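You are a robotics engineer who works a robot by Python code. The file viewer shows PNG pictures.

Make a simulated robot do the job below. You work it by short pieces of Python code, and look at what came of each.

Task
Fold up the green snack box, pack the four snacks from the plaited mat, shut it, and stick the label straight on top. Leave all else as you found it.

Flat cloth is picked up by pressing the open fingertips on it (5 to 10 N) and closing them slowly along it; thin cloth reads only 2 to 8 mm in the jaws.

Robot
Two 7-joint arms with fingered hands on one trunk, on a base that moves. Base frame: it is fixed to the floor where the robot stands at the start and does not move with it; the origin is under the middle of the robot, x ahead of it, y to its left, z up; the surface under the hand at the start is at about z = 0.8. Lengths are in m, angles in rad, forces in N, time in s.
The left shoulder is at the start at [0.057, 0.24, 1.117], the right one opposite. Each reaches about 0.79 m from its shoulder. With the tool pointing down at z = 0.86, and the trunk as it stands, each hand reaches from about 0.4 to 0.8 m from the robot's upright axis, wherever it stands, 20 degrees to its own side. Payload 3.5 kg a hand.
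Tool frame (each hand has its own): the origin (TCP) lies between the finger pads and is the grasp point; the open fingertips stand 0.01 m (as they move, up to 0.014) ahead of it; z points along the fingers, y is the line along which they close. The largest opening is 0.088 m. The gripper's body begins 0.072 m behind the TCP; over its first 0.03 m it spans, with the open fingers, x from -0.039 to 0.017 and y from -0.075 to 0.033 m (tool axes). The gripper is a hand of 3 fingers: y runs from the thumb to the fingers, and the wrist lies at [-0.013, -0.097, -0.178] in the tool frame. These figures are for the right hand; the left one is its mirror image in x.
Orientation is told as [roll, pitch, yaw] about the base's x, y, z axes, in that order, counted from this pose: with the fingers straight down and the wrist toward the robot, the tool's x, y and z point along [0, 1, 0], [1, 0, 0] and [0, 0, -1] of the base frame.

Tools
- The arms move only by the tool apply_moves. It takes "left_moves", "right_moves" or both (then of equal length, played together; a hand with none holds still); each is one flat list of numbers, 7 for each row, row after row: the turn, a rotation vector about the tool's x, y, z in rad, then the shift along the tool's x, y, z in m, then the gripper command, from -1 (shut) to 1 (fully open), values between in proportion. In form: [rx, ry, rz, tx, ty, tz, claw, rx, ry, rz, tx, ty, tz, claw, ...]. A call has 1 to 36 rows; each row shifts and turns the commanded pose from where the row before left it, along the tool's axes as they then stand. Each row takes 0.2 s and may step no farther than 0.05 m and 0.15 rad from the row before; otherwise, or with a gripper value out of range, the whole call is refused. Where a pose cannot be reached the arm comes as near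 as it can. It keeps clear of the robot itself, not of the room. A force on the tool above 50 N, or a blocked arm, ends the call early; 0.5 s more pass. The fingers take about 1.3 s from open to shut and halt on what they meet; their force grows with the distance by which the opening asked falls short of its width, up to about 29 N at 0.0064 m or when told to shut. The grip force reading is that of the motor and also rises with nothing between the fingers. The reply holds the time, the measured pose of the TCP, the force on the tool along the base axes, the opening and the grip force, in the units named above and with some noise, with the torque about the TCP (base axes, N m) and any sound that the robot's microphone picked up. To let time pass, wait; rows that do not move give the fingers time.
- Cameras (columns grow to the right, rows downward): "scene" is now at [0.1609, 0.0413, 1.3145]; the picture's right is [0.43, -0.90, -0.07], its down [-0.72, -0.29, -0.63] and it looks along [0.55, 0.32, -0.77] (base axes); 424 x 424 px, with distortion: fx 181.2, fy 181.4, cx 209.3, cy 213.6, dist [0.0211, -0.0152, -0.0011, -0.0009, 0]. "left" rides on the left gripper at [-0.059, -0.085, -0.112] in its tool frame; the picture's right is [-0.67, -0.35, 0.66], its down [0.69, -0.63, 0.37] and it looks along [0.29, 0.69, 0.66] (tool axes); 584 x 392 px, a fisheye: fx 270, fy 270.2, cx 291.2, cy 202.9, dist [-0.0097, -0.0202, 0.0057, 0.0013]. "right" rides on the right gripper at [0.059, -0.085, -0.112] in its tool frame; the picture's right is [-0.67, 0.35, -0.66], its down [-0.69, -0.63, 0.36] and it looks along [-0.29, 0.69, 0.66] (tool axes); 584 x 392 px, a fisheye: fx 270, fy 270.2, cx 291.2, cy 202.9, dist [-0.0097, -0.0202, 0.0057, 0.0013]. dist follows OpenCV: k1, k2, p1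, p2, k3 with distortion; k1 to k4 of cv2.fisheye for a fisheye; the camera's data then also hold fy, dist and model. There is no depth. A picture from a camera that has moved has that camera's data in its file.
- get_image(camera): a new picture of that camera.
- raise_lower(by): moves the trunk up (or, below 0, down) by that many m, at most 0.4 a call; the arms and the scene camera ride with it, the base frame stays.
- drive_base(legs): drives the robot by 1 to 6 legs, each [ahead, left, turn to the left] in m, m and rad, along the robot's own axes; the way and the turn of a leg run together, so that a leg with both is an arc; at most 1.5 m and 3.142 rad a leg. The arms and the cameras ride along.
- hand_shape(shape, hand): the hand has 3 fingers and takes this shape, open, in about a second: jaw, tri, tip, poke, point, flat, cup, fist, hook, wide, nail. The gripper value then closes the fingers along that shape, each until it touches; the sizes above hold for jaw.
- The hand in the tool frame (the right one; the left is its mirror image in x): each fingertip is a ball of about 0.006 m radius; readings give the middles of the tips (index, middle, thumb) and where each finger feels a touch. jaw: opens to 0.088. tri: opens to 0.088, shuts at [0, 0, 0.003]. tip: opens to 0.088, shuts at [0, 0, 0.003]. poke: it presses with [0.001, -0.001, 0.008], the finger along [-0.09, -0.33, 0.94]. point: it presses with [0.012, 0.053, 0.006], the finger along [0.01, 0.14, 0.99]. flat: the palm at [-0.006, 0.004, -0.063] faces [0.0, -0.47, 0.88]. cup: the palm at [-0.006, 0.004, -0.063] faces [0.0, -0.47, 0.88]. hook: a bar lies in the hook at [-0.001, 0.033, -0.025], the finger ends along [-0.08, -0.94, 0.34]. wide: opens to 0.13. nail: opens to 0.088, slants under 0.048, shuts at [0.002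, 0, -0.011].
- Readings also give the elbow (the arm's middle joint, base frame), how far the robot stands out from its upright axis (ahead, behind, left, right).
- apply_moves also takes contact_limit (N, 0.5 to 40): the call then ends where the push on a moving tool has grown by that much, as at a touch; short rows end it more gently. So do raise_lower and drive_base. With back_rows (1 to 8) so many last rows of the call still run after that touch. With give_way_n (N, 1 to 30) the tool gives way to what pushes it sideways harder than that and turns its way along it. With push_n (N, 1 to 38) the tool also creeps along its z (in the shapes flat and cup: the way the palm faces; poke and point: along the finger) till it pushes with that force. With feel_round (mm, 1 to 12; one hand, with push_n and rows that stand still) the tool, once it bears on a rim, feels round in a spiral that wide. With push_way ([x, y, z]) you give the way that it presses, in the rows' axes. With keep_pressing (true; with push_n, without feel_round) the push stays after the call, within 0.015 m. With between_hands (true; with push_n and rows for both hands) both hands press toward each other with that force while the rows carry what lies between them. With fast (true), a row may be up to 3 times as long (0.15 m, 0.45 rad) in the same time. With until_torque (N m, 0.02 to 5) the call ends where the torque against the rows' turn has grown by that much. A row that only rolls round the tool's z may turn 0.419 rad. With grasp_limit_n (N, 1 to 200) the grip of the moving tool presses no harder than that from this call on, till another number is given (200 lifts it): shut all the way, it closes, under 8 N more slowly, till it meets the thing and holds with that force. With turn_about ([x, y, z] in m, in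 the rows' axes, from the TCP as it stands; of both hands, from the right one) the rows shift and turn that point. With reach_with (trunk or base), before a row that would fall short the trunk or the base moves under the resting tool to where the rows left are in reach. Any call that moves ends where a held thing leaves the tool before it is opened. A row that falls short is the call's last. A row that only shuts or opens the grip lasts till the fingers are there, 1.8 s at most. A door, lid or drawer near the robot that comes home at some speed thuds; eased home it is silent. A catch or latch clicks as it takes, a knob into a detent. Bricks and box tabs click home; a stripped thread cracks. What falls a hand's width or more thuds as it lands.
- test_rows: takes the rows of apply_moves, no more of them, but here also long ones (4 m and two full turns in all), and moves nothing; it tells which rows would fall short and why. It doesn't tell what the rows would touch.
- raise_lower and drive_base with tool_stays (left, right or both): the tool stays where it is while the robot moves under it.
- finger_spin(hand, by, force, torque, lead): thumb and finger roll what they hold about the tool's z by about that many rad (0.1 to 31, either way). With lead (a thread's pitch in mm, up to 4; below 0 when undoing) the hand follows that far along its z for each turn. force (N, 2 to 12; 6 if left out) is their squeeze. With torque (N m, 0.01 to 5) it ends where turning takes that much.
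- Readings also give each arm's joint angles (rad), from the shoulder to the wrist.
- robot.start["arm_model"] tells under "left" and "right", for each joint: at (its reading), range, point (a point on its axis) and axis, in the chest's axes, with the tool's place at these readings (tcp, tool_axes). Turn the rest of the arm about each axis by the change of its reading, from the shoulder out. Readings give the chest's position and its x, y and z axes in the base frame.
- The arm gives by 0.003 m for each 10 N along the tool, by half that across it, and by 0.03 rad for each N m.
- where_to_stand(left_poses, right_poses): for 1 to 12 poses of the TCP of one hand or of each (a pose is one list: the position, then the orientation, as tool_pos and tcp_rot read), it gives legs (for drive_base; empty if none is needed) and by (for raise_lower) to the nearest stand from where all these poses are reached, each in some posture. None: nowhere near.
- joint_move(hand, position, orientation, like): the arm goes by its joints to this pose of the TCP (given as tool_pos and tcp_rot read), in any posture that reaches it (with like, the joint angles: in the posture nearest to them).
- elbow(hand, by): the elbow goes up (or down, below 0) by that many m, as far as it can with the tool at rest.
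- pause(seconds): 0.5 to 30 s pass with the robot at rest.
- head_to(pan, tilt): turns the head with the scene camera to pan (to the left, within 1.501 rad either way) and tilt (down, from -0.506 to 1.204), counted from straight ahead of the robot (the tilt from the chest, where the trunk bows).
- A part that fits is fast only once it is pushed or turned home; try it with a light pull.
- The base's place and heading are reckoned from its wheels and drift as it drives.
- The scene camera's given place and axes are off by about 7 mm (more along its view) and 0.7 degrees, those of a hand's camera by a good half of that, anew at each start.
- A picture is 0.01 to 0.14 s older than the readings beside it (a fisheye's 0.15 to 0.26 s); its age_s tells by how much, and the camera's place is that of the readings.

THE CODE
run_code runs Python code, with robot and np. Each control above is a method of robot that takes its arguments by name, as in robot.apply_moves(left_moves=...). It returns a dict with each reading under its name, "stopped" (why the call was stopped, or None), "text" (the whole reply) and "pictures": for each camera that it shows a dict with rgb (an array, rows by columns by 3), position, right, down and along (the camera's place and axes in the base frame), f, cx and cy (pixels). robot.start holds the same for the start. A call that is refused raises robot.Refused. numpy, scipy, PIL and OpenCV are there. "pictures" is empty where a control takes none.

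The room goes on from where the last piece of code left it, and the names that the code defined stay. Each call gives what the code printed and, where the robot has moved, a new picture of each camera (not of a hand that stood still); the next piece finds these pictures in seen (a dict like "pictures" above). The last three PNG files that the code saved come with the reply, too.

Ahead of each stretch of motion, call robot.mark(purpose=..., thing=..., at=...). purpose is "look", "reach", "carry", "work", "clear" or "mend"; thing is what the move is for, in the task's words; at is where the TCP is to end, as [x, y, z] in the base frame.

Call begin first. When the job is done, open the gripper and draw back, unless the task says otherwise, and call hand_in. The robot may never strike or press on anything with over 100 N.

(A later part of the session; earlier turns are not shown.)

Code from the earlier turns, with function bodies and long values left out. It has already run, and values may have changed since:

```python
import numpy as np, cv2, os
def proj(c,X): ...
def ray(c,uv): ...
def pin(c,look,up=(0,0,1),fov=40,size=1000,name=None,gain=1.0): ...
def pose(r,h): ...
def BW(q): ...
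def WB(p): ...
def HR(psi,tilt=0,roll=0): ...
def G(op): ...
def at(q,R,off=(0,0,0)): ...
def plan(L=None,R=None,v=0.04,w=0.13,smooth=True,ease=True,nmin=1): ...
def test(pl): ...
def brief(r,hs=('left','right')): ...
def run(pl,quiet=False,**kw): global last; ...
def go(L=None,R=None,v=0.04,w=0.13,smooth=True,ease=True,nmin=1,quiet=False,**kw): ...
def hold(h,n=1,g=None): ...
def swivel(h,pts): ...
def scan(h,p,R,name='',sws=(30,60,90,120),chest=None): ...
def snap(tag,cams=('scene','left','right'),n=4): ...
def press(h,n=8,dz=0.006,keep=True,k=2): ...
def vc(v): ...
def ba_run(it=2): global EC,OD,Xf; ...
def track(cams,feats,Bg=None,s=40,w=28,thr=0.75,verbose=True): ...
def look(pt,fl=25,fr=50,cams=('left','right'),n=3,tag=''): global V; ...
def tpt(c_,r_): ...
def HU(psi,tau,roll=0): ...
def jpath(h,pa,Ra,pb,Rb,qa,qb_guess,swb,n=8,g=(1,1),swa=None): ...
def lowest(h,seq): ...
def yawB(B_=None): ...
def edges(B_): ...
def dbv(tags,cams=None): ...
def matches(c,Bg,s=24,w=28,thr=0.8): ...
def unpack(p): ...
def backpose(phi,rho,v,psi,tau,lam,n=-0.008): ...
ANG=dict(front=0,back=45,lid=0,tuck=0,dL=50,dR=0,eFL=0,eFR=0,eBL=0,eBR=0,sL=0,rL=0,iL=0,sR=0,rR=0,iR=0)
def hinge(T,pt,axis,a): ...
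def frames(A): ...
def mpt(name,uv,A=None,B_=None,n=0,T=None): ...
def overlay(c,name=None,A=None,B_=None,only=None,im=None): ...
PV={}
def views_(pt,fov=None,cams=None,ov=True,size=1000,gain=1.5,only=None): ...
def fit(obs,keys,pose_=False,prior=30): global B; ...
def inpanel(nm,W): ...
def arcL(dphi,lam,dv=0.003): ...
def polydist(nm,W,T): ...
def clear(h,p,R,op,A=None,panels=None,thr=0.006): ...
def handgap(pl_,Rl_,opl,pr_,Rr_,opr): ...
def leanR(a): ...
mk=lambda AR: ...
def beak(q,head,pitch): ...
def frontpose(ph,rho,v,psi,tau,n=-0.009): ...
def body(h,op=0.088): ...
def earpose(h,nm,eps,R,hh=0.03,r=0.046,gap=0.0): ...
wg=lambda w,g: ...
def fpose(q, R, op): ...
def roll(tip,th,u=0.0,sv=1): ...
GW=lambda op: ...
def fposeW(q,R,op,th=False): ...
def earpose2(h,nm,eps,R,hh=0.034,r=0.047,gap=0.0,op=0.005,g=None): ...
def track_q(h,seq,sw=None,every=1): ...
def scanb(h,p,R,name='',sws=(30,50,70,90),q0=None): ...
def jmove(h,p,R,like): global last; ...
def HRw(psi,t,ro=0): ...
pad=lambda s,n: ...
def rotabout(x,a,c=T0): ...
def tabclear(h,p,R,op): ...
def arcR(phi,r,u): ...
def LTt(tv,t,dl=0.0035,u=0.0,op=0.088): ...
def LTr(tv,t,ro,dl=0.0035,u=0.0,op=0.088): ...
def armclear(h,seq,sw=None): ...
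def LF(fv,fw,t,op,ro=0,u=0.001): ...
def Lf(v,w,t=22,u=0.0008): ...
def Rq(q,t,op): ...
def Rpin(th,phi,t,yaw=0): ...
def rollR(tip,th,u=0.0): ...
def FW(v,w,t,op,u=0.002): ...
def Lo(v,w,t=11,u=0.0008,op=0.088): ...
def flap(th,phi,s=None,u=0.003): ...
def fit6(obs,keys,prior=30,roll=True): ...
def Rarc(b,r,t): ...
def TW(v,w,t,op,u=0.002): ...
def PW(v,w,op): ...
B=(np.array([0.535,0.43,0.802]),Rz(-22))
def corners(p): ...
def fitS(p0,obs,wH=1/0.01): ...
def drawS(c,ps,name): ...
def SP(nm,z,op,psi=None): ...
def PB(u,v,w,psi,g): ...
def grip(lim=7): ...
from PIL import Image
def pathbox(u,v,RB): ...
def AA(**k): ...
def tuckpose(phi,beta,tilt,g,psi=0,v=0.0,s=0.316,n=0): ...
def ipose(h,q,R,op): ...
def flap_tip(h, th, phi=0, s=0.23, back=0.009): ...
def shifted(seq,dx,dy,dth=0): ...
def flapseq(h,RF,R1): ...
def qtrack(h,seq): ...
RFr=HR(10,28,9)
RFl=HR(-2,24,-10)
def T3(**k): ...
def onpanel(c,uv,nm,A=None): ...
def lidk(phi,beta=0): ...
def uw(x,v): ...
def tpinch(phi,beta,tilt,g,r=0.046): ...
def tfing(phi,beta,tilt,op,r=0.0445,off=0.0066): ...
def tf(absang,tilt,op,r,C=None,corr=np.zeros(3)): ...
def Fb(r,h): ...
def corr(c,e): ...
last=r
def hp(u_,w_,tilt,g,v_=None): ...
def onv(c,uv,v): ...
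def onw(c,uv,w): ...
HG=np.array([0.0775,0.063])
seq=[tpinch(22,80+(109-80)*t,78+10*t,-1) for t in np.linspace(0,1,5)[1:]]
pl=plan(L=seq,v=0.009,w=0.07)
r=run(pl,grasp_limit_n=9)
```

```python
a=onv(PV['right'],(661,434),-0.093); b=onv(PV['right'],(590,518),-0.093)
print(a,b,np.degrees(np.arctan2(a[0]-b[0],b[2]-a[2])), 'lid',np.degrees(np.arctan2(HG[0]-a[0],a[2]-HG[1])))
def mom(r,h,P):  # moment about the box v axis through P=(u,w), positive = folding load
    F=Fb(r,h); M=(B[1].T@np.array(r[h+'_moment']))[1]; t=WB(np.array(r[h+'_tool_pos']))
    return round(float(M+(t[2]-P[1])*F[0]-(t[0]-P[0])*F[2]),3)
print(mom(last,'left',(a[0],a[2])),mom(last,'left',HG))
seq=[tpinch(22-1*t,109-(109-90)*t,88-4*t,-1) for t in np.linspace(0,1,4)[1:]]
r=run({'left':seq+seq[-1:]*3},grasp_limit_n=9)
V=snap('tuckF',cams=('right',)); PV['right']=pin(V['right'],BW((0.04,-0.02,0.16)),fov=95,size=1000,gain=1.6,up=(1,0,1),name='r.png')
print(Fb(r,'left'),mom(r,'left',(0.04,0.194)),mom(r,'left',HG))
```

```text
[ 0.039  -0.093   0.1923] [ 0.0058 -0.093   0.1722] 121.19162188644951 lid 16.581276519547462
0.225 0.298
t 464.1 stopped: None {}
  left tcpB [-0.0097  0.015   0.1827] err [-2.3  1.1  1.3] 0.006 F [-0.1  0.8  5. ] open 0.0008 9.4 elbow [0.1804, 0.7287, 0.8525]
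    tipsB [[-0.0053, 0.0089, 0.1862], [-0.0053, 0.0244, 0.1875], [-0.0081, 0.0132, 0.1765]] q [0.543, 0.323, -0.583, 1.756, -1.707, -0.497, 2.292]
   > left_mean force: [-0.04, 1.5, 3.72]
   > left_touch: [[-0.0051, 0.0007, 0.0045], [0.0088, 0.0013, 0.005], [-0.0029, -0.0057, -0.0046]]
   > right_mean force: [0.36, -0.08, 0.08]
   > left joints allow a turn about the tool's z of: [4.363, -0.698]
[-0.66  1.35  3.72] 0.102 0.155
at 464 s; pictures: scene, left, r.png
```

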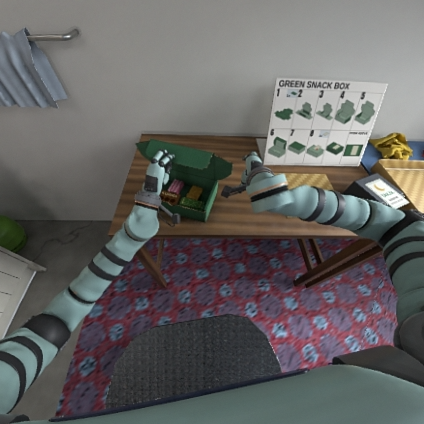

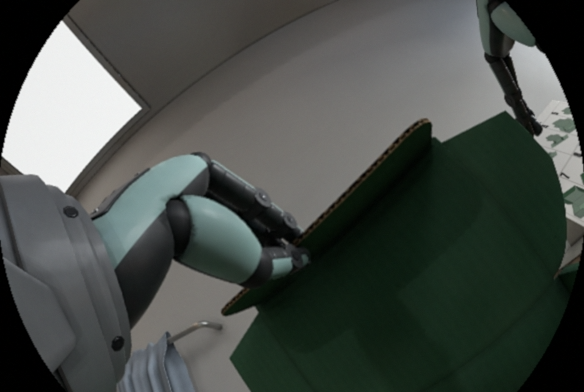

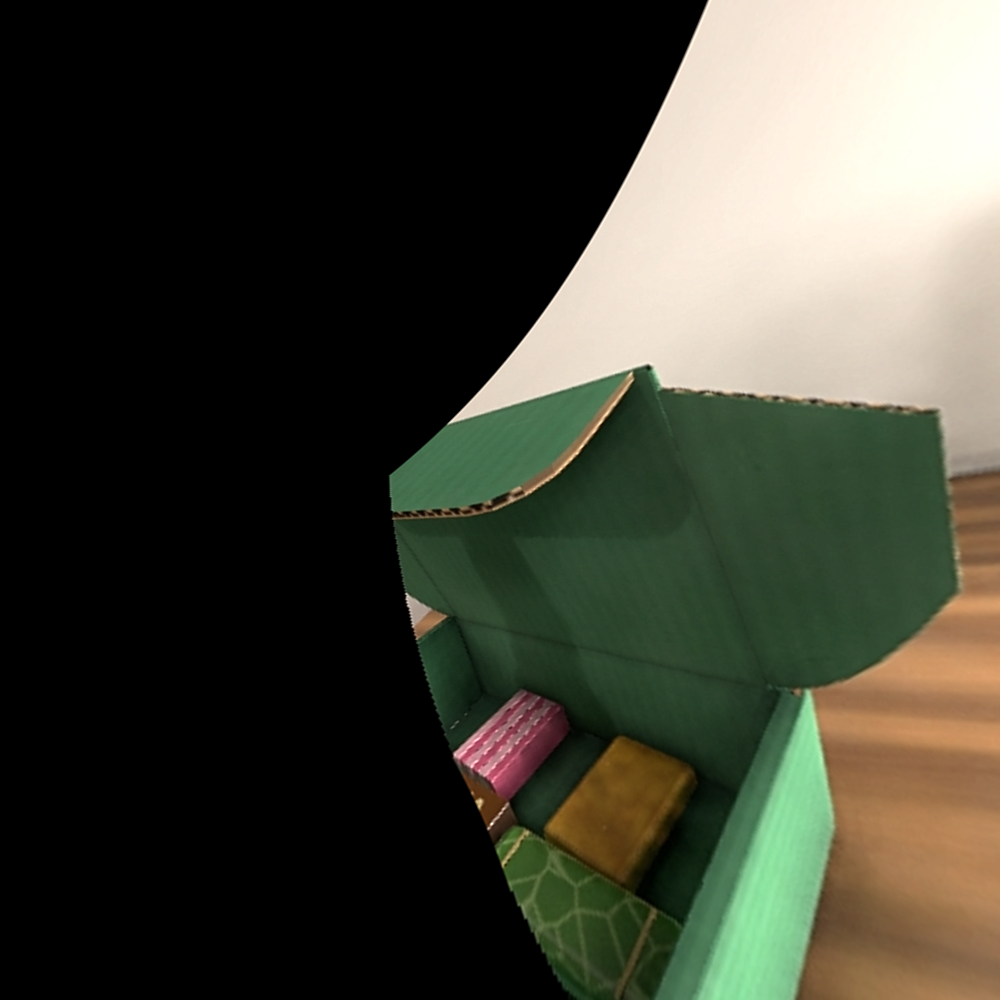

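```python
seq=[tpinch(21-5*t,90-(90-62)*t,84-20*t,-1) for t in np.linspace(0,1,4)[1:]]
pe=tpinch(16,61,63,G(0.02))
robot.mark(purpose='clear',thing='tuck flap of the green snack box',at=list(map(float,BW((-0.03,0.03,0.225)))))
r=run({'left':seq+[pe,(pe[0],pe[1],G(0.04))]},grasp_limit_n=9,quiet=True)
print(r['left_opening'],r.get('left_touch'),WB(np.array(r['left_tool_pos'])))
wl=[(BW((-0.018,0.02,0.228)),HR(0,58,0),G(0.045)),(BW((-0.04,0.07,0.22)),HR(0,48,-3),G(0.06)),(BW((-0.035,0.155,0.185)),HR(-1,34,-8),G(0.08)),ipose('left',(0.04,0.185,0.165),HR(-2,26,-10),0.088),ipose('left',(0.058,0.18,0.157),RFl,0.088)]
wr=[ipose('right',(0.066,-0.18,0.157),RFr,0.088)]
ANG.update(lid=15,tuck=56,dL=9,dR=0)
pl=plan(L=wl,R=wr,v=0.03,w=0.12); test(pl)
cl=[clear('left',p,R,(g+1)*0.044,thr=0.006) for p,R,g in pl['left']]; print(cl)
track_q('left',pl['left'],every=3)
```

```text
0.0397 None [0.0042 0.0144 0.212 ]
every row is in reach
left fingertips at the last pose, as now bent (base frame): [[0.664, 0.578, 0.948], [0.67, 0.591, 0.946], [0.62, 0.601, 0.927]]
right fingertips at the last pose, as now bent (base frame): [[0.544, 0.24, 0.958], [0.541, 0.227, 0.955], [0.458, 0.264, 0.912]]
[[], [], [], [], [], [], [], [], [], [], []]
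0 [-0.004  0.015  0.219] e0.000 [ 0.54  0.7  -0.56  2.37 -0.1  -0.92  1.25] wr [0.38 0.54 1.02] elb [0.26 0.77 0.9 ]
3 [-0.043  0.079  0.218] e0.000 [ 0.52  1.07 -0.36  2.45  0.47 -0.97  1.28] wr [0.38 0.62 1.07] elb [0.24 0.85 0.98]
6 [-0.035  0.156  0.185] e0.000 [ 0.6   1.37 -0.45  2.19  0.83 -0.62  1.1 ] wr [0.44 0.69 1.08] elb [0.23 0.88 1.07]
9 [0.005 0.186 0.14 ] e0.000 [ 0.9   1.34 -0.8   1.9   1.2  -0.52  0.74] wr [0.51 0.7  1.06] elb [0.28 0.87 1.08]
10 [0.012 0.183 0.138] e0.000 [ 0.93  1.31 -0.81  1.88  1.21 -0.55  0.73] wr [0.52 0.69 1.06] elb [0.28 0.86 1.08]
at 466 s; pictures: scene, left
```

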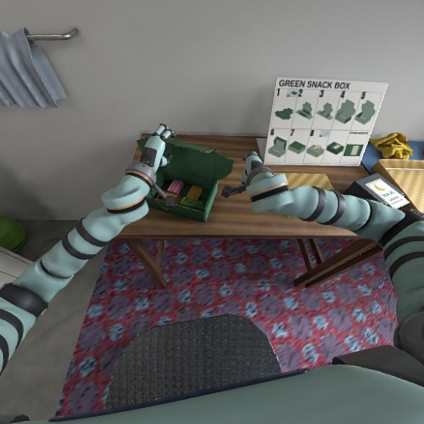

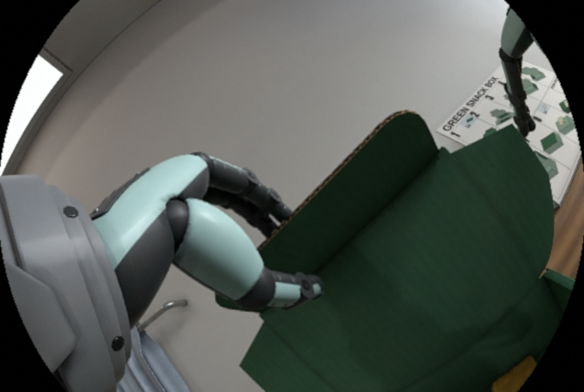

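```python
robot.mark(purpose='reach',thing='side flaps of the lid of the green snack box',at=list(map(float,wl[-1][0])))
r=run(pl,grasp_limit_n=200)
V=snap('preflap')
views_(BW((0.04,0,0.14)),fov={'scene':45,'left':95,'right':95},ov=True,gain=1.6,only=['lid','tuck','dL','dR','front','rL','rR','back'])
```

```text
t 469.4 stopped: None {}
  left tcpB [0.009  0.1841 0.1389] err [-2.1  1.8  1. ] 0.003 F [0.9 0.5 0.3] open 0.0865 0.0 elbow [0.2721, 0.858, 1.0538]
    tipsB [[0.0521, 0.1803, 0.1558], [0.0565, 0.1937, 0.1552], [-0.0364, 0.1819, 0.1179]] q [1.121, 1.005, -0.873, 1.555, 1.241, -0.649, 0.649]
  right tcpB [ 0.0212 -0.188   0.1342] err [-0.1  1.5 -0.6] 0.003 F [0.2 0.2 0.8] open 0.0879 0.0 elbow [0.2498, -0.008, 0.9938]
    tipsB [[0.0654, -0.1784, 0.1565], [0.0676, -0.1913, 0.1536], [-0.0234, -0.1925, 0.1098]] q [0.878, 0.925, -0.836, 2.313, 0.723, -2.044, 2.218]
   > left joints allow a turn about the tool's z of: [0.0, -1.92]
   > right joints allow a turn about the tool's z of: [1.222, -1.396]
at 469 s; pictures: scene, right, left, v_scene.png, v_left.png, v_right.png
```

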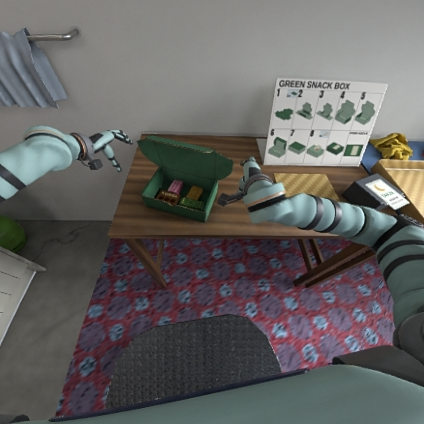

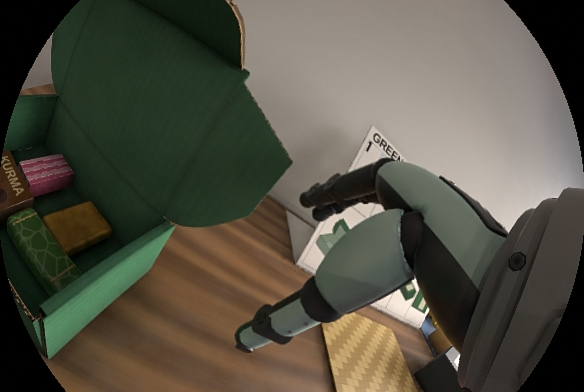

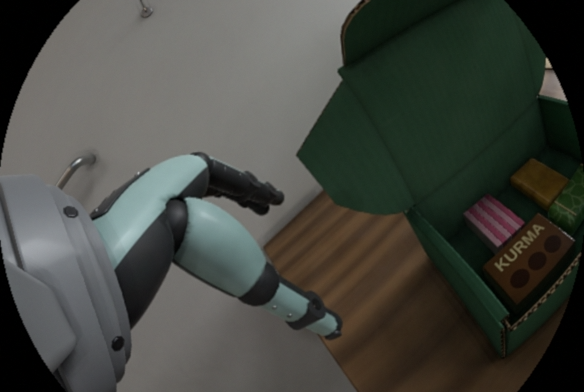

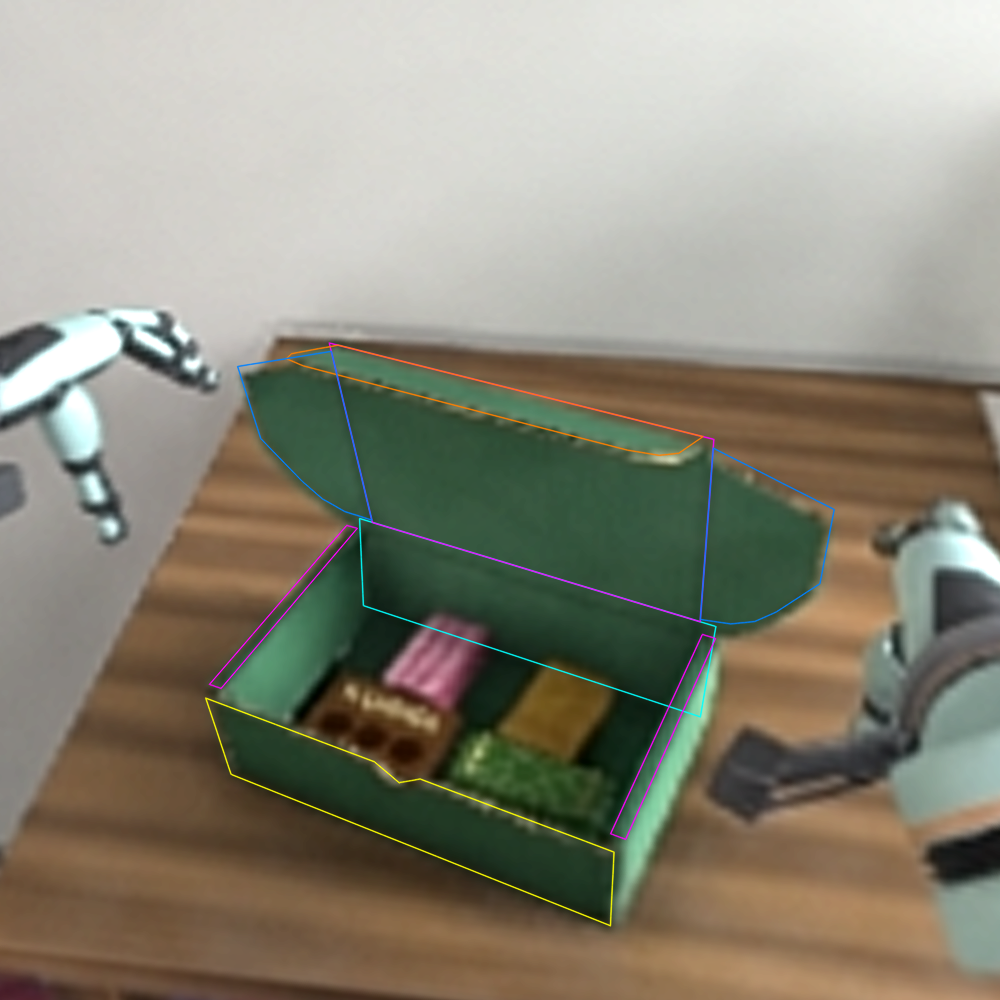

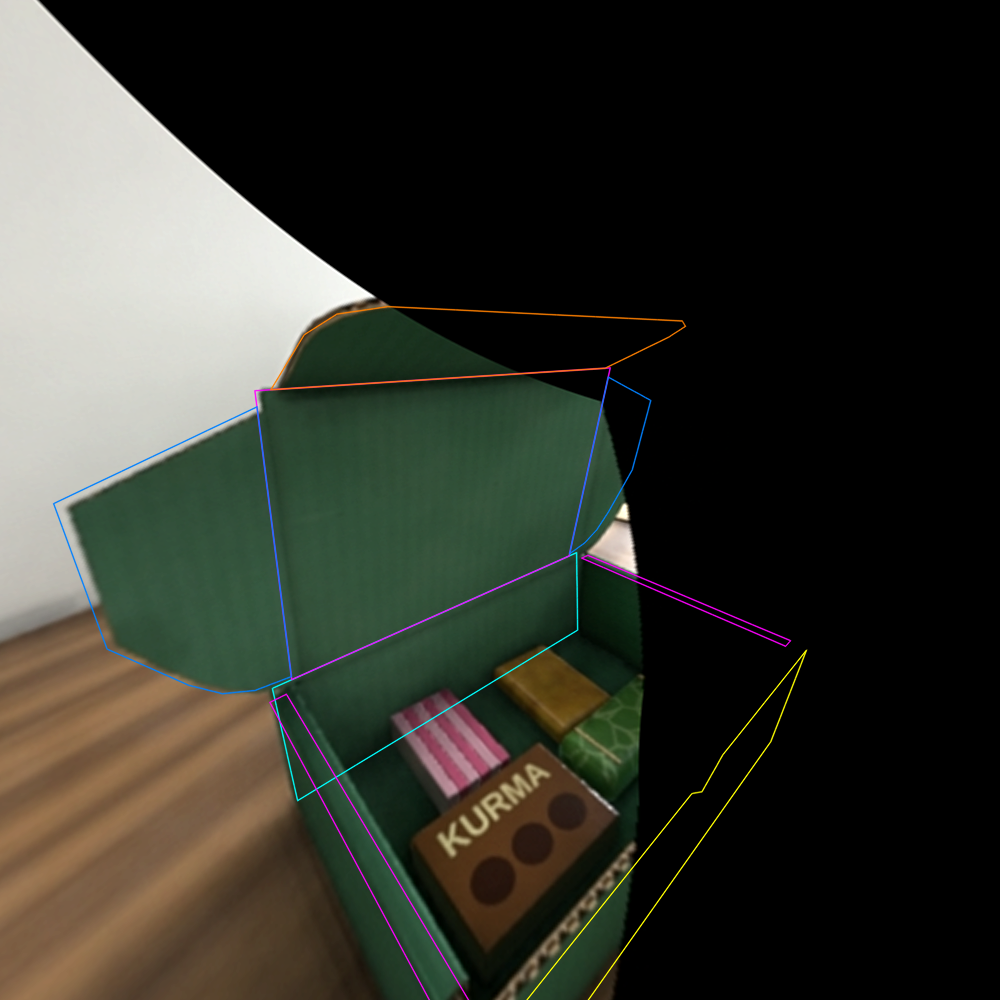

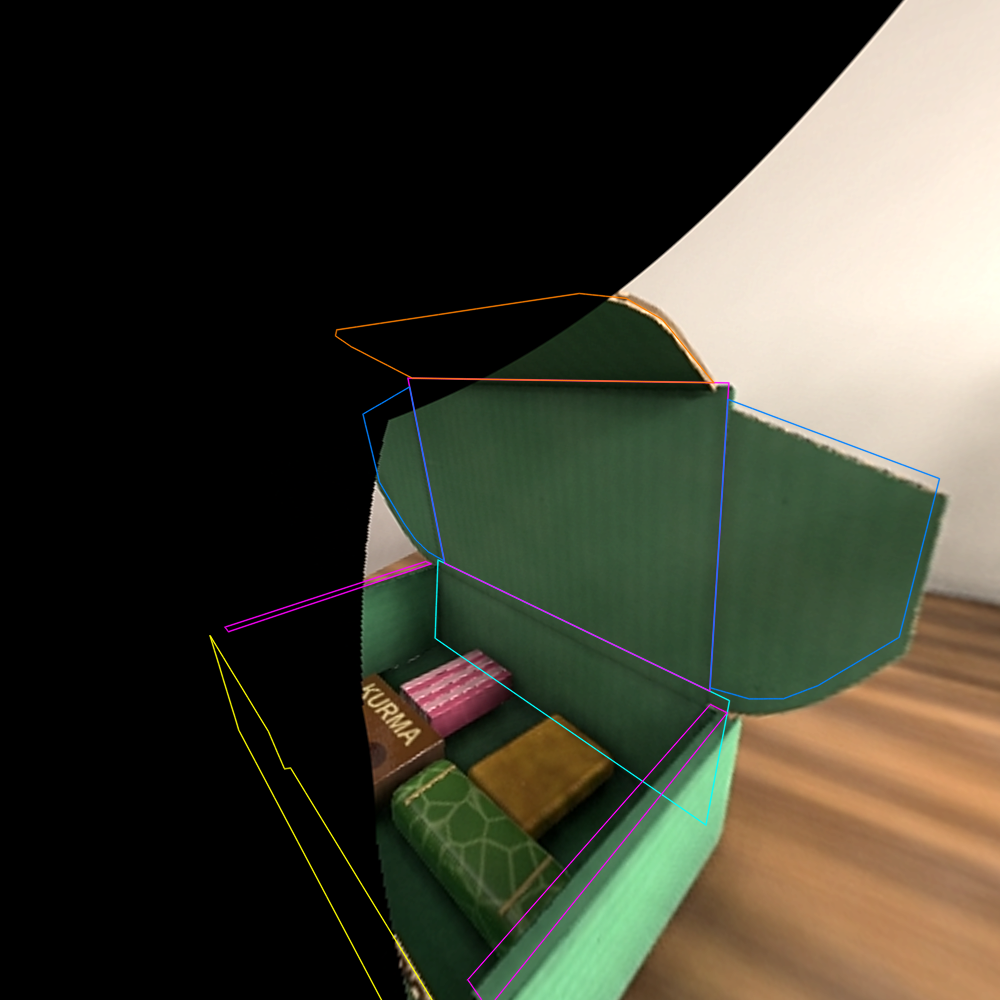

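```python
print('lid TR',onv(PV['right'],(735,386),-0.0993),'lid TL',onv(PV['left'],(260,392),0.096))
print('dR top',T3(right=(946,496),scene=(828,517)),'dL top',T3(left=(68,509),scene=(243,372)))
def onu(c,uv,u_):
    o=WB(c['position']); d=ray(c,uv); d=d[1] if isinstance(d,tuple) else d
    d=B[1].T@d; return (o+d*(u_-o[0])/d[0]).round(4)
print('dR top',onu(PV['right'],(946,496),0.056),'dR low',onu(PV['right'],(910,650),0.065))
print('dL top',onu(PV['left'],(68,509),0.045),'dL low',onu(PV['left'],(112,648),0.054))
print('dL crease',onu(PV['left'],(283,560),0.064),'dR crease',onu(PV['right'],(722,560),0.064))
cl=pin(V['left'],BW((0.0,0.105,0.065)),fov=50,size=1000,gain=2.2,up=(0,0,1),name='l.png')
cr=pin(V['right'],BW((0.0,-0.105,0.065)),fov=50,size=1000,gain=2.0,up=(0,0,1),name='r.png')
print(WB(cl['position']),WB(cr['position']))
```

```text
lid TR [ 0.0547 -0.0993  0.197 ] lid TL [0.0537 0.096  0.1974]
dR top (array([ 0.0546, -0.1544,  0.1701]), array([9.7048, 4.4763])) dL top (array([0.0481, 0.1506, 0.1699]), array([1.8065, 0.8027]))
dR top [ 0.056  -0.1562  0.1696] dR low [ 0.065  -0.1573  0.119 ]
dL top [0.045  0.1507 0.171 ] dL low [0.054  0.1518 0.1216]
dL crease [0.064  0.0955 0.1301] dR crease [ 0.064  -0.0997  0.1314]
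[-0.119   0.1393  0.2143] [-0.1117 -0.1601  0.2014]
at 469 s; pictures: l.png, r.png
```

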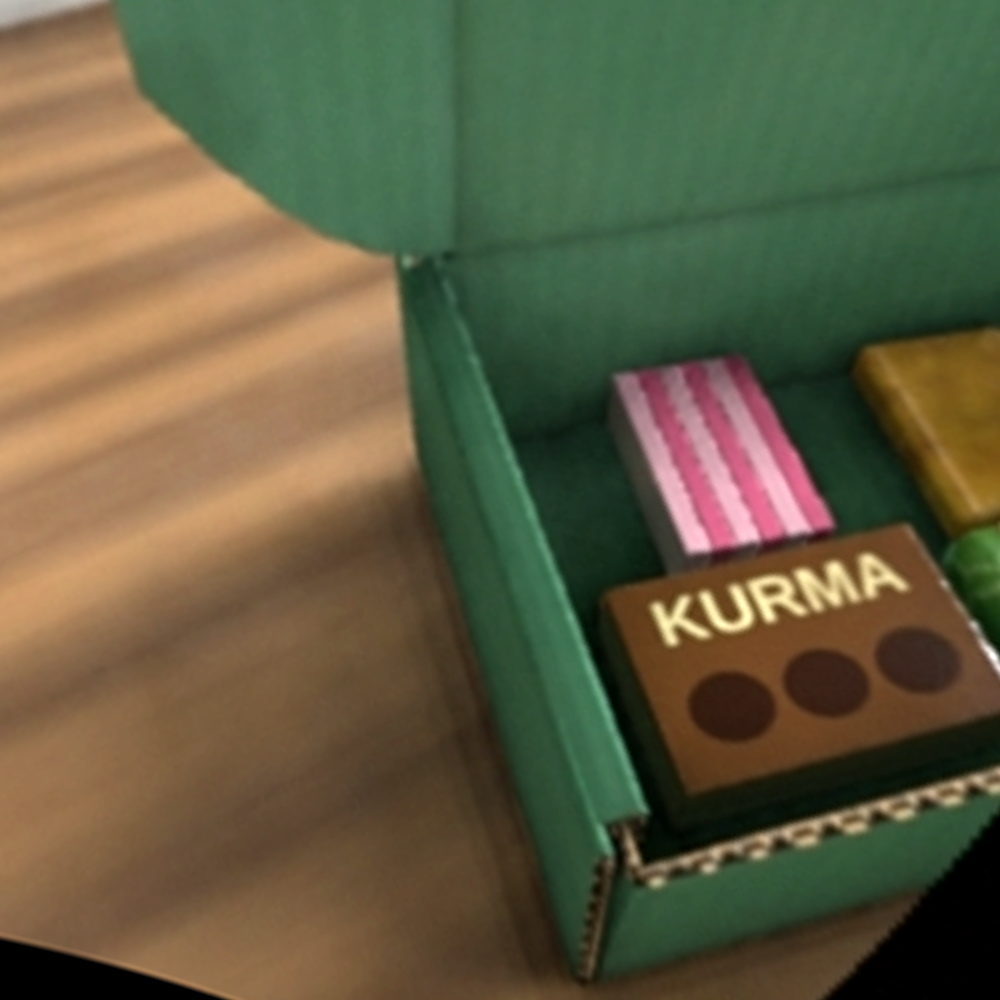

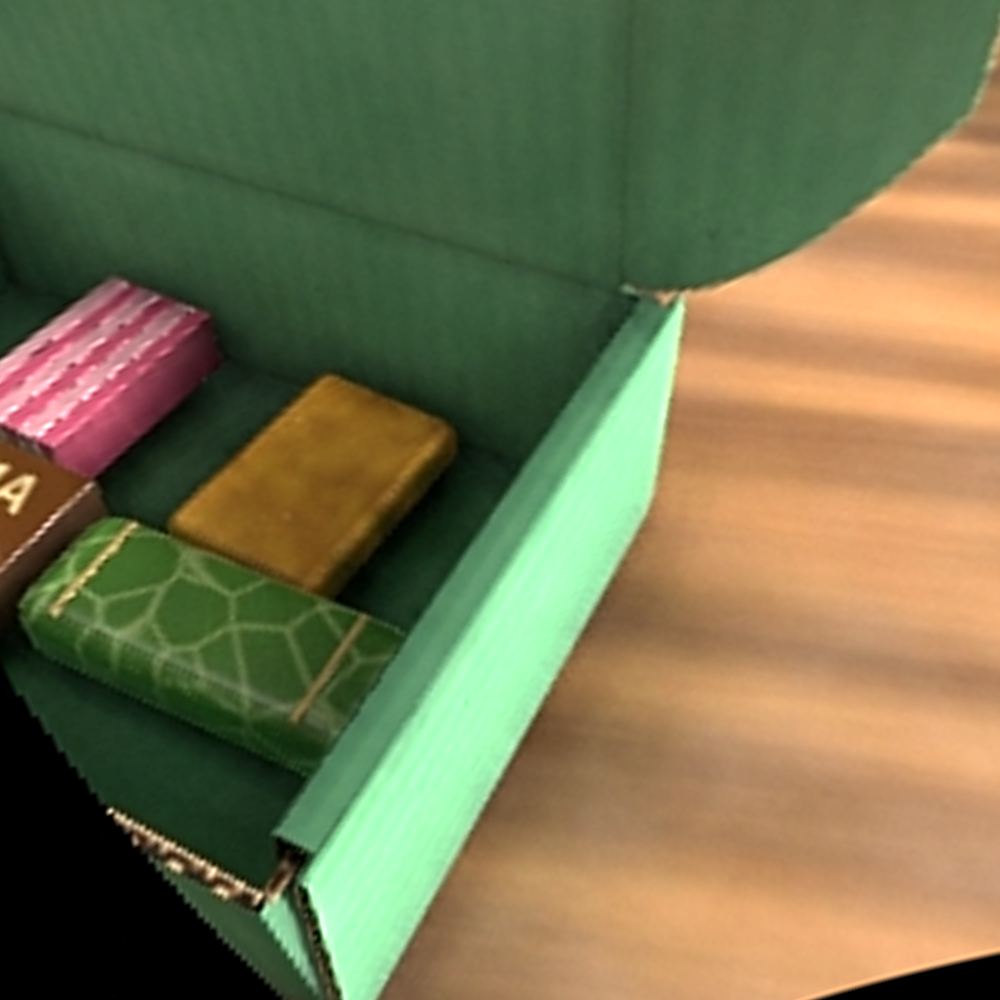

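```python
for w_ in (0.064,0.067):
    print(w_,'L rim inner rear',onw(cl,(440,258),w_),'inner front',onw(cl,(648,814),w_),'outer front',onw(cl,(603,853),w_),'outer rear',onw(cl,(400,275),w_))
    print(w_,'R rim inner rear',onw(cr,(638,297),w_),'inner front',onw(cr,(274,834),w_),'outer front',onw(cr,(306,884),w_),'outer rear',onw(cr,(686,300),w_))
for w_ in (0.061,0.063):
    print('front wall L',onw(cl,(650,877),w_),onw(cl,(990,783),w_),'R',onw(cr,(255,897),w_),onw(cr,(125,822),w_))
    print('hinge',onw(cl,(455,258),w_),onw(cl,(990,168),w_),onw(cr,(622,288),w_),onw(cr,(10,108),w_))
print('base corners',onw(cl,(592,978),-0.002),onw(cl,(990,862),-0.002),onw(cr,(653,492),-0.002),onw(cr,(385,990),-0.002))
```

```text
0.064 L rim inner rear [0.0722 0.0982 0.064 ] inner front [-0.0627  0.1005  0.064 ] outer front [-0.0663  0.1088  0.064 ] outer rear [0.0689 0.1081 0.064 ]
0.064 R rim inner rear [ 0.0653 -0.105   0.064 ] inner front [-0.0675 -0.1042  0.064 ] outer front [-0.0714 -0.1119  0.064 ] outer rear [ 0.0688 -0.1144  0.064 ]
0.067 L rim inner rear [0.0684 0.099  0.067 ] inner front [-0.0638  0.1012  0.067 ] outer front [-0.0674  0.1094  0.067 ] outer rear [0.0651 0.1088 0.067 ]
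0.067 R rim inner rear [ 0.0615 -0.1062  0.067 ] inner front [-0.0684 -0.1055  0.067 ] outer front [-0.0723 -0.113   0.067 ] outer rear [ 0.0649 -0.1154  0.067 ]
front wall L [-0.0705  0.1028  0.061 ] [-0.0713  0.0478  0.061 ] R [-0.075  -0.1058  0.061 ] [-0.0742 -0.0834  0.061 ]
hinge [0.0751 0.0941 0.061 ] [ 0.0729 -0.0435  0.061 ] [ 0.0706 -0.0996  0.061 ] [0.0722 0.076  0.061 ]
front wall L [-0.0711  0.1033  0.063 ] [-0.072  0.049  0.063] R [-0.0755 -0.1066  0.063 ] [-0.0748 -0.0845  0.063 ]
hinge [0.0726 0.0947 0.063 ] [ 0.0704 -0.0411  0.063 ] [ 0.068  -0.1004  0.063 ] [0.0696 0.0727 0.063 ]
base corners [-0.0657  0.1056 -0.002 ] [-0.0669  0.0198 -0.002 ] [ 0.0749 -0.1122 -0.002 ] [-0.0622 -0.1125 -0.002 ]
at 469 s; pictures: none, as the robot has not moved
```

```python
HG=np.array([0.0765,0.063]); VC={'left':0.0955,'right':-0.0997}; SG={'left':1,'right':-1}; DE=0.0565
TIP={h:np.array(last[h+'_fingertips'][0]) for h in ('left','right')}; print(TIP)
def lidax(A):
    a=np.radians(A); return np.array([-np.sin(a),0,np.cos(a)]),np.array([-np.cos(a),0,-np.sin(a)])
def edge(h,th,A=10,s=0.1,d=DE):
    e,n=lidax(A); t=np.radians(th)
    return uw(HG,VC[h])+s*e+d*(np.sin(t)*n+np.cos(t)*np.array([0,SG[h],0]))
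def ftip(h,th,A=10,s=0.092,back=0.0095,out1=0.0075):
    e,n=lidax(A); t=np.radians(th)
    out2=(0.0072-back*np.cos(t))/max(np.sin(t),1e-3) if th>30 else -1
    return edge(h,th,A,s)-n*back+np.array([0,SG[h],0])*max(out1,out2)
OPF={'left':G(0.088),'right':GW(0.088)}
def ip(h,q,R): return (at(q,R,TIP[h]),R,OPF[h])
def tipB(h,r=None):
    r=last if r is None else r
    p,R=pose(r,h)[:2]; return WB(p+R@np.array(r[h+'_fingertips'][0])).round(4)
eL=np.array([0.002,-0.0015,-0.001]); eR=np.array([0,-0.0015,0.0005])
print(ftip('left',11),ftip('right',0),tipB('left'),tipB('right'))
robot.mark(purpose='reach',thing='side flaps of the lid of the green snack box',at=list(map(float,ip('left',ftip('left',11),RFl)[0])))
r=go(L=[ip('left',ftip('left',11)+eL+[0,0.003,0],RFl)],R=[ip('right',ftip('right',0)+eR-[0,0.003,0],RFr)],v=0.008,quiet=True)
print(tipB('left'),tipB('right'),r.get('left_touch'),r.get('right_touch'))
r=go(L=[ip('left',ftip('left',11)+eL+[0,-0.004,0],RFl)],R=[ip('right',ftip('right',0)+eR+[0,0.004,0],RFr)],v=0.0014,ease=False,contact_limit=7)
print(Fb(r,'left'),Fb(r,'right'))
V=snap('flapA')
views_(BW((0.04,0,0.14)),fov={'scene':45,'left':95,'right':95},ov=False,gain=1.6)
```

```text
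{'left': array([-0.0052,  0.0461,  0.0028]), 'right': array([0.0052, 0.0501, 0.0019])}
[0.0593 0.1585 0.1534] [ 0.0699 -0.1637  0.1553] [0.0521 0.1803 0.1558] [ 0.0654 -0.1784  0.1565]
[0.0597 0.1599 0.1524] [ 0.0696 -0.1672  0.1556] None None
t 472.4 stopped: None {}
  left tcpB [0.0173 0.158  0.1355] err [-0.3  1.5 -0. ] 0.003 F [-0.3  1.  -0.2] open 0.0855 0.0 elbow [0.2819, 0.8468, 1.0457]
    tipsB [[0.0634, 0.1545, 0.1552], [0.0648, 0.1676, 0.1518], [-0.0281, 0.1558, 0.1145]] q [1.122, 0.951, -0.86, 1.587, 1.134, -0.707, 0.77]
  right tcpB [ 0.0258 -0.1692  0.1321] err [ 0.7  1.3 -1.3] 0.003 F [ 0.1  0.  -0.1] open 0.0879 0.2 elbow [0.2601, 0.006, 0.9885]
    tipsB [[0.07, -0.1597, 0.1544], [0.0723, -0.1726, 0.1515], [-0.0187, -0.1736, 0.1077]] q [0.922, 0.873, -0.862, 2.258, 0.723, -2.056, 2.224]
   > left_touch: [[-0.0123, 0.0423, -0.0182], -, -]
   > left joints allow a turn about the tool's z of: [0.175, -2.443]
   > right joints allow a turn about the tool's z of: [1.222, -1.571]
[-0.32  0.95 -0.2 ] [ 0.09  0.04 -0.1 ]
at 472 s; pictures: scene, right, left, v_scene.png, v_left.png, v_right.png
```

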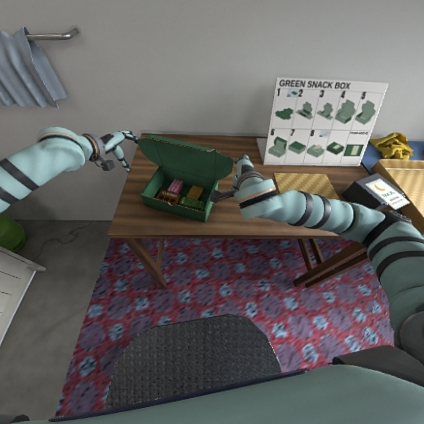

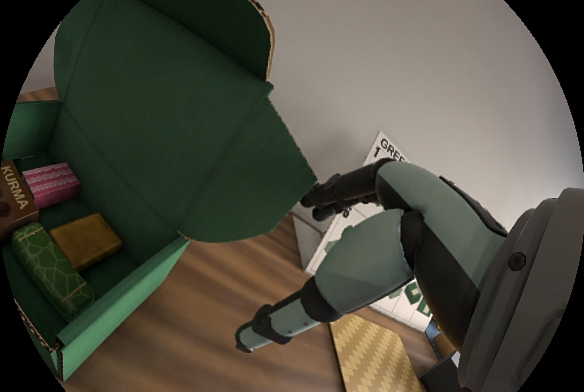

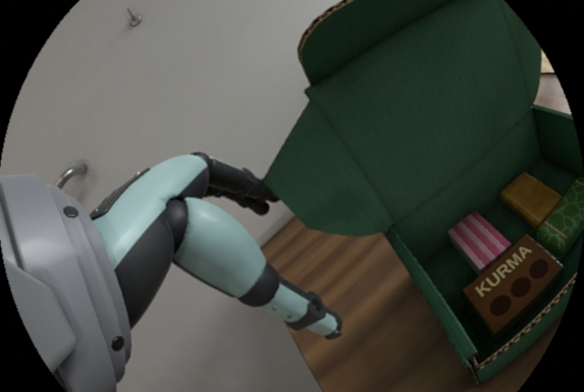

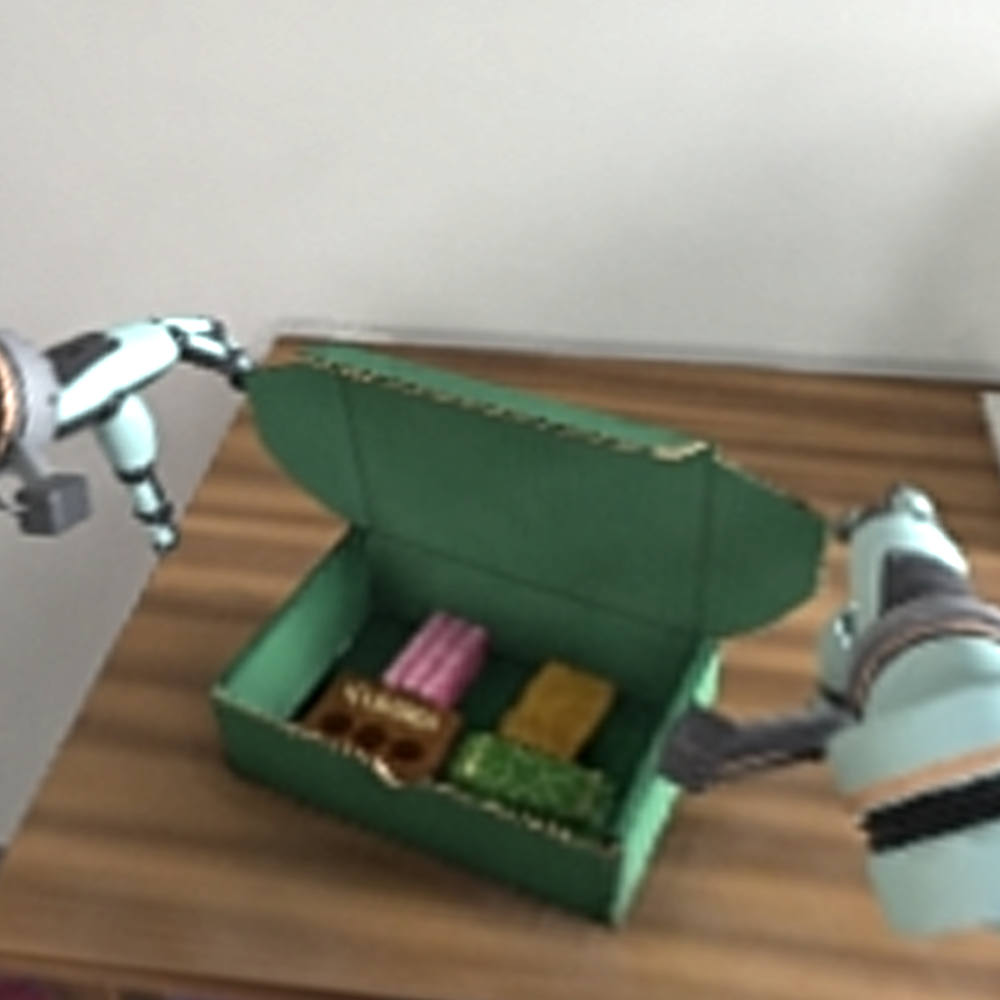

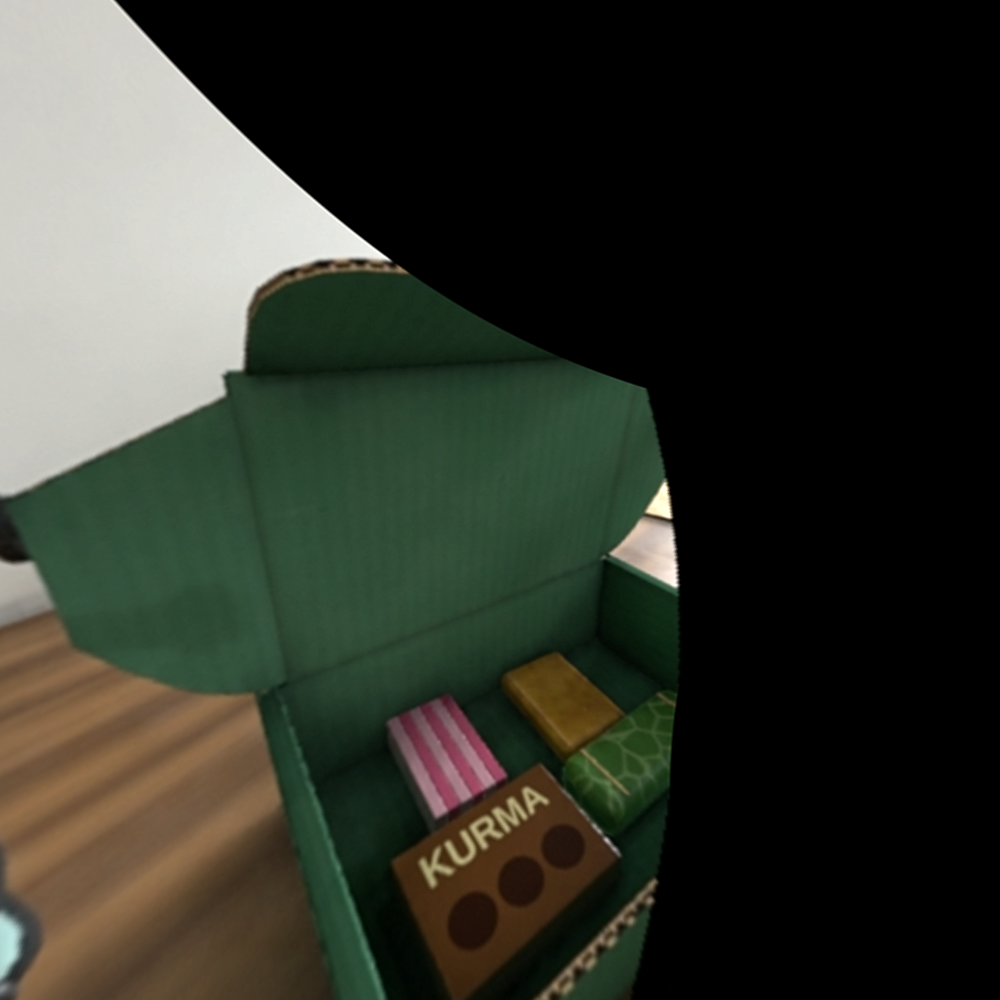

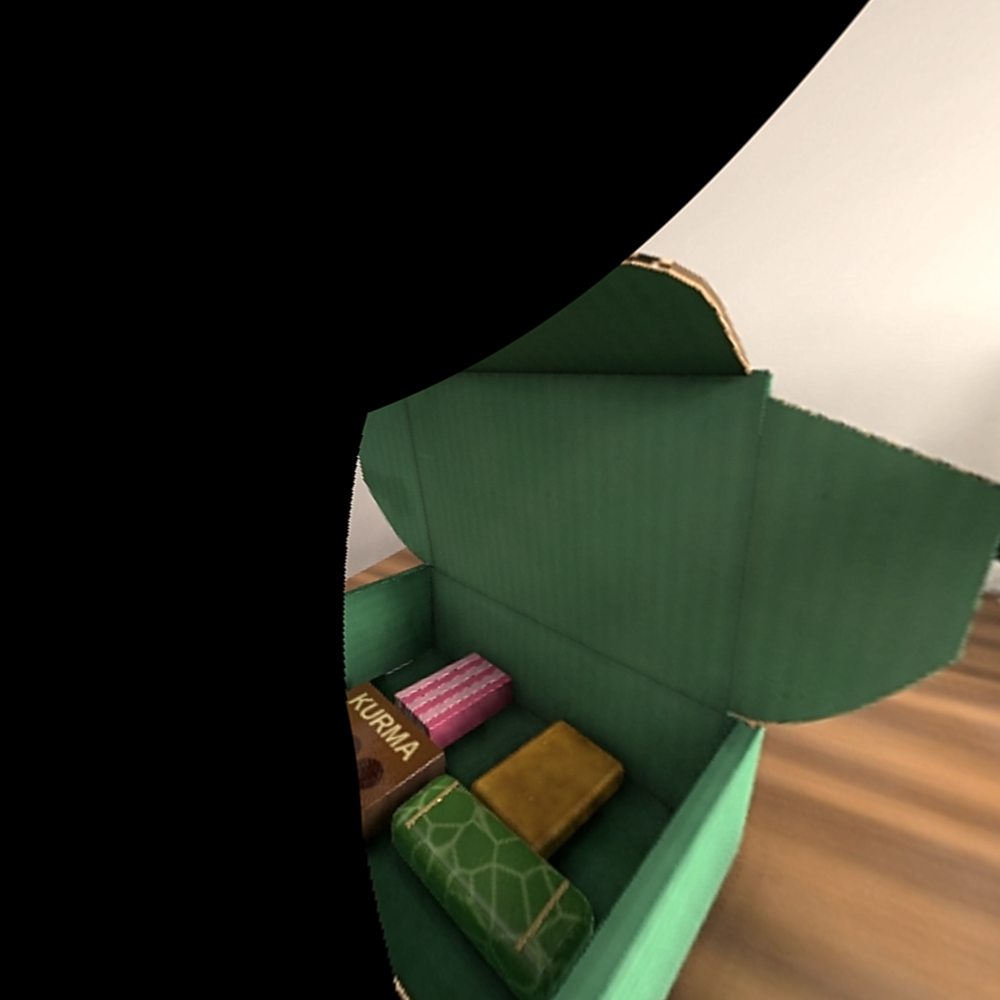

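```python
for h in ('left','right'):
    p,R=pose(last,h)[:2]
    print(h,last[h+'_fingertips'],tipB(h), WB(p+R@np.array(last[h+'_touch'][0])).round(4) if last.get(h+'_touch') else None)
cr=pin(V['right'],BW((0.06,-0.155,0.15)),fov=32,size=900,gain=2.2,up=(0,0,1))
cl=pin(V['left'],BW((0.05,0.15,0.15)),fov=32,size=900,gain=2.5,up=(0,0,1))
import cv2
for h,c,nm in (('right',cr,'r.png'),('left',cl,'l.png')):
    im=np.ascontiguousarray(c['rgb']).copy()
    p,R=pose(last,h)[:2]
    for t in last[h+'_fingertips'][:2]:
        x=np.ravel(proj(c,p+R@np.array(t))); cv2.circle(im,(int(x[0]),int(x[1])),4,(255,0,0),-1)
    for s_ in (0.057,0.108):
        x=np.ravel(proj(c,BW(edge(h,11 if h=='left' else 0,10,s_)))); cv2.circle(im,(int(x[0]),int(x[1])),4,(255,255,0),-1)
    Image.fromarray(im).save(nm)
```

```text
left [[-0.0053, 0.05, 0.0015], [0.0083, 0.0504, 0.0028], [-0.0001, -0.05, 0.001]] [0.0634 0.1545 0.1552] [0.0482 0.1506 0.171 ]
right [[0.0052, 0.0501, 0.0019], [-0.0082, 0.0497, 0.0026], [-0.0005, -0.051, 0.0009]] [ 0.07   -0.1597  0.1544] None
at 472 s; pictures: r.png, l.png
```

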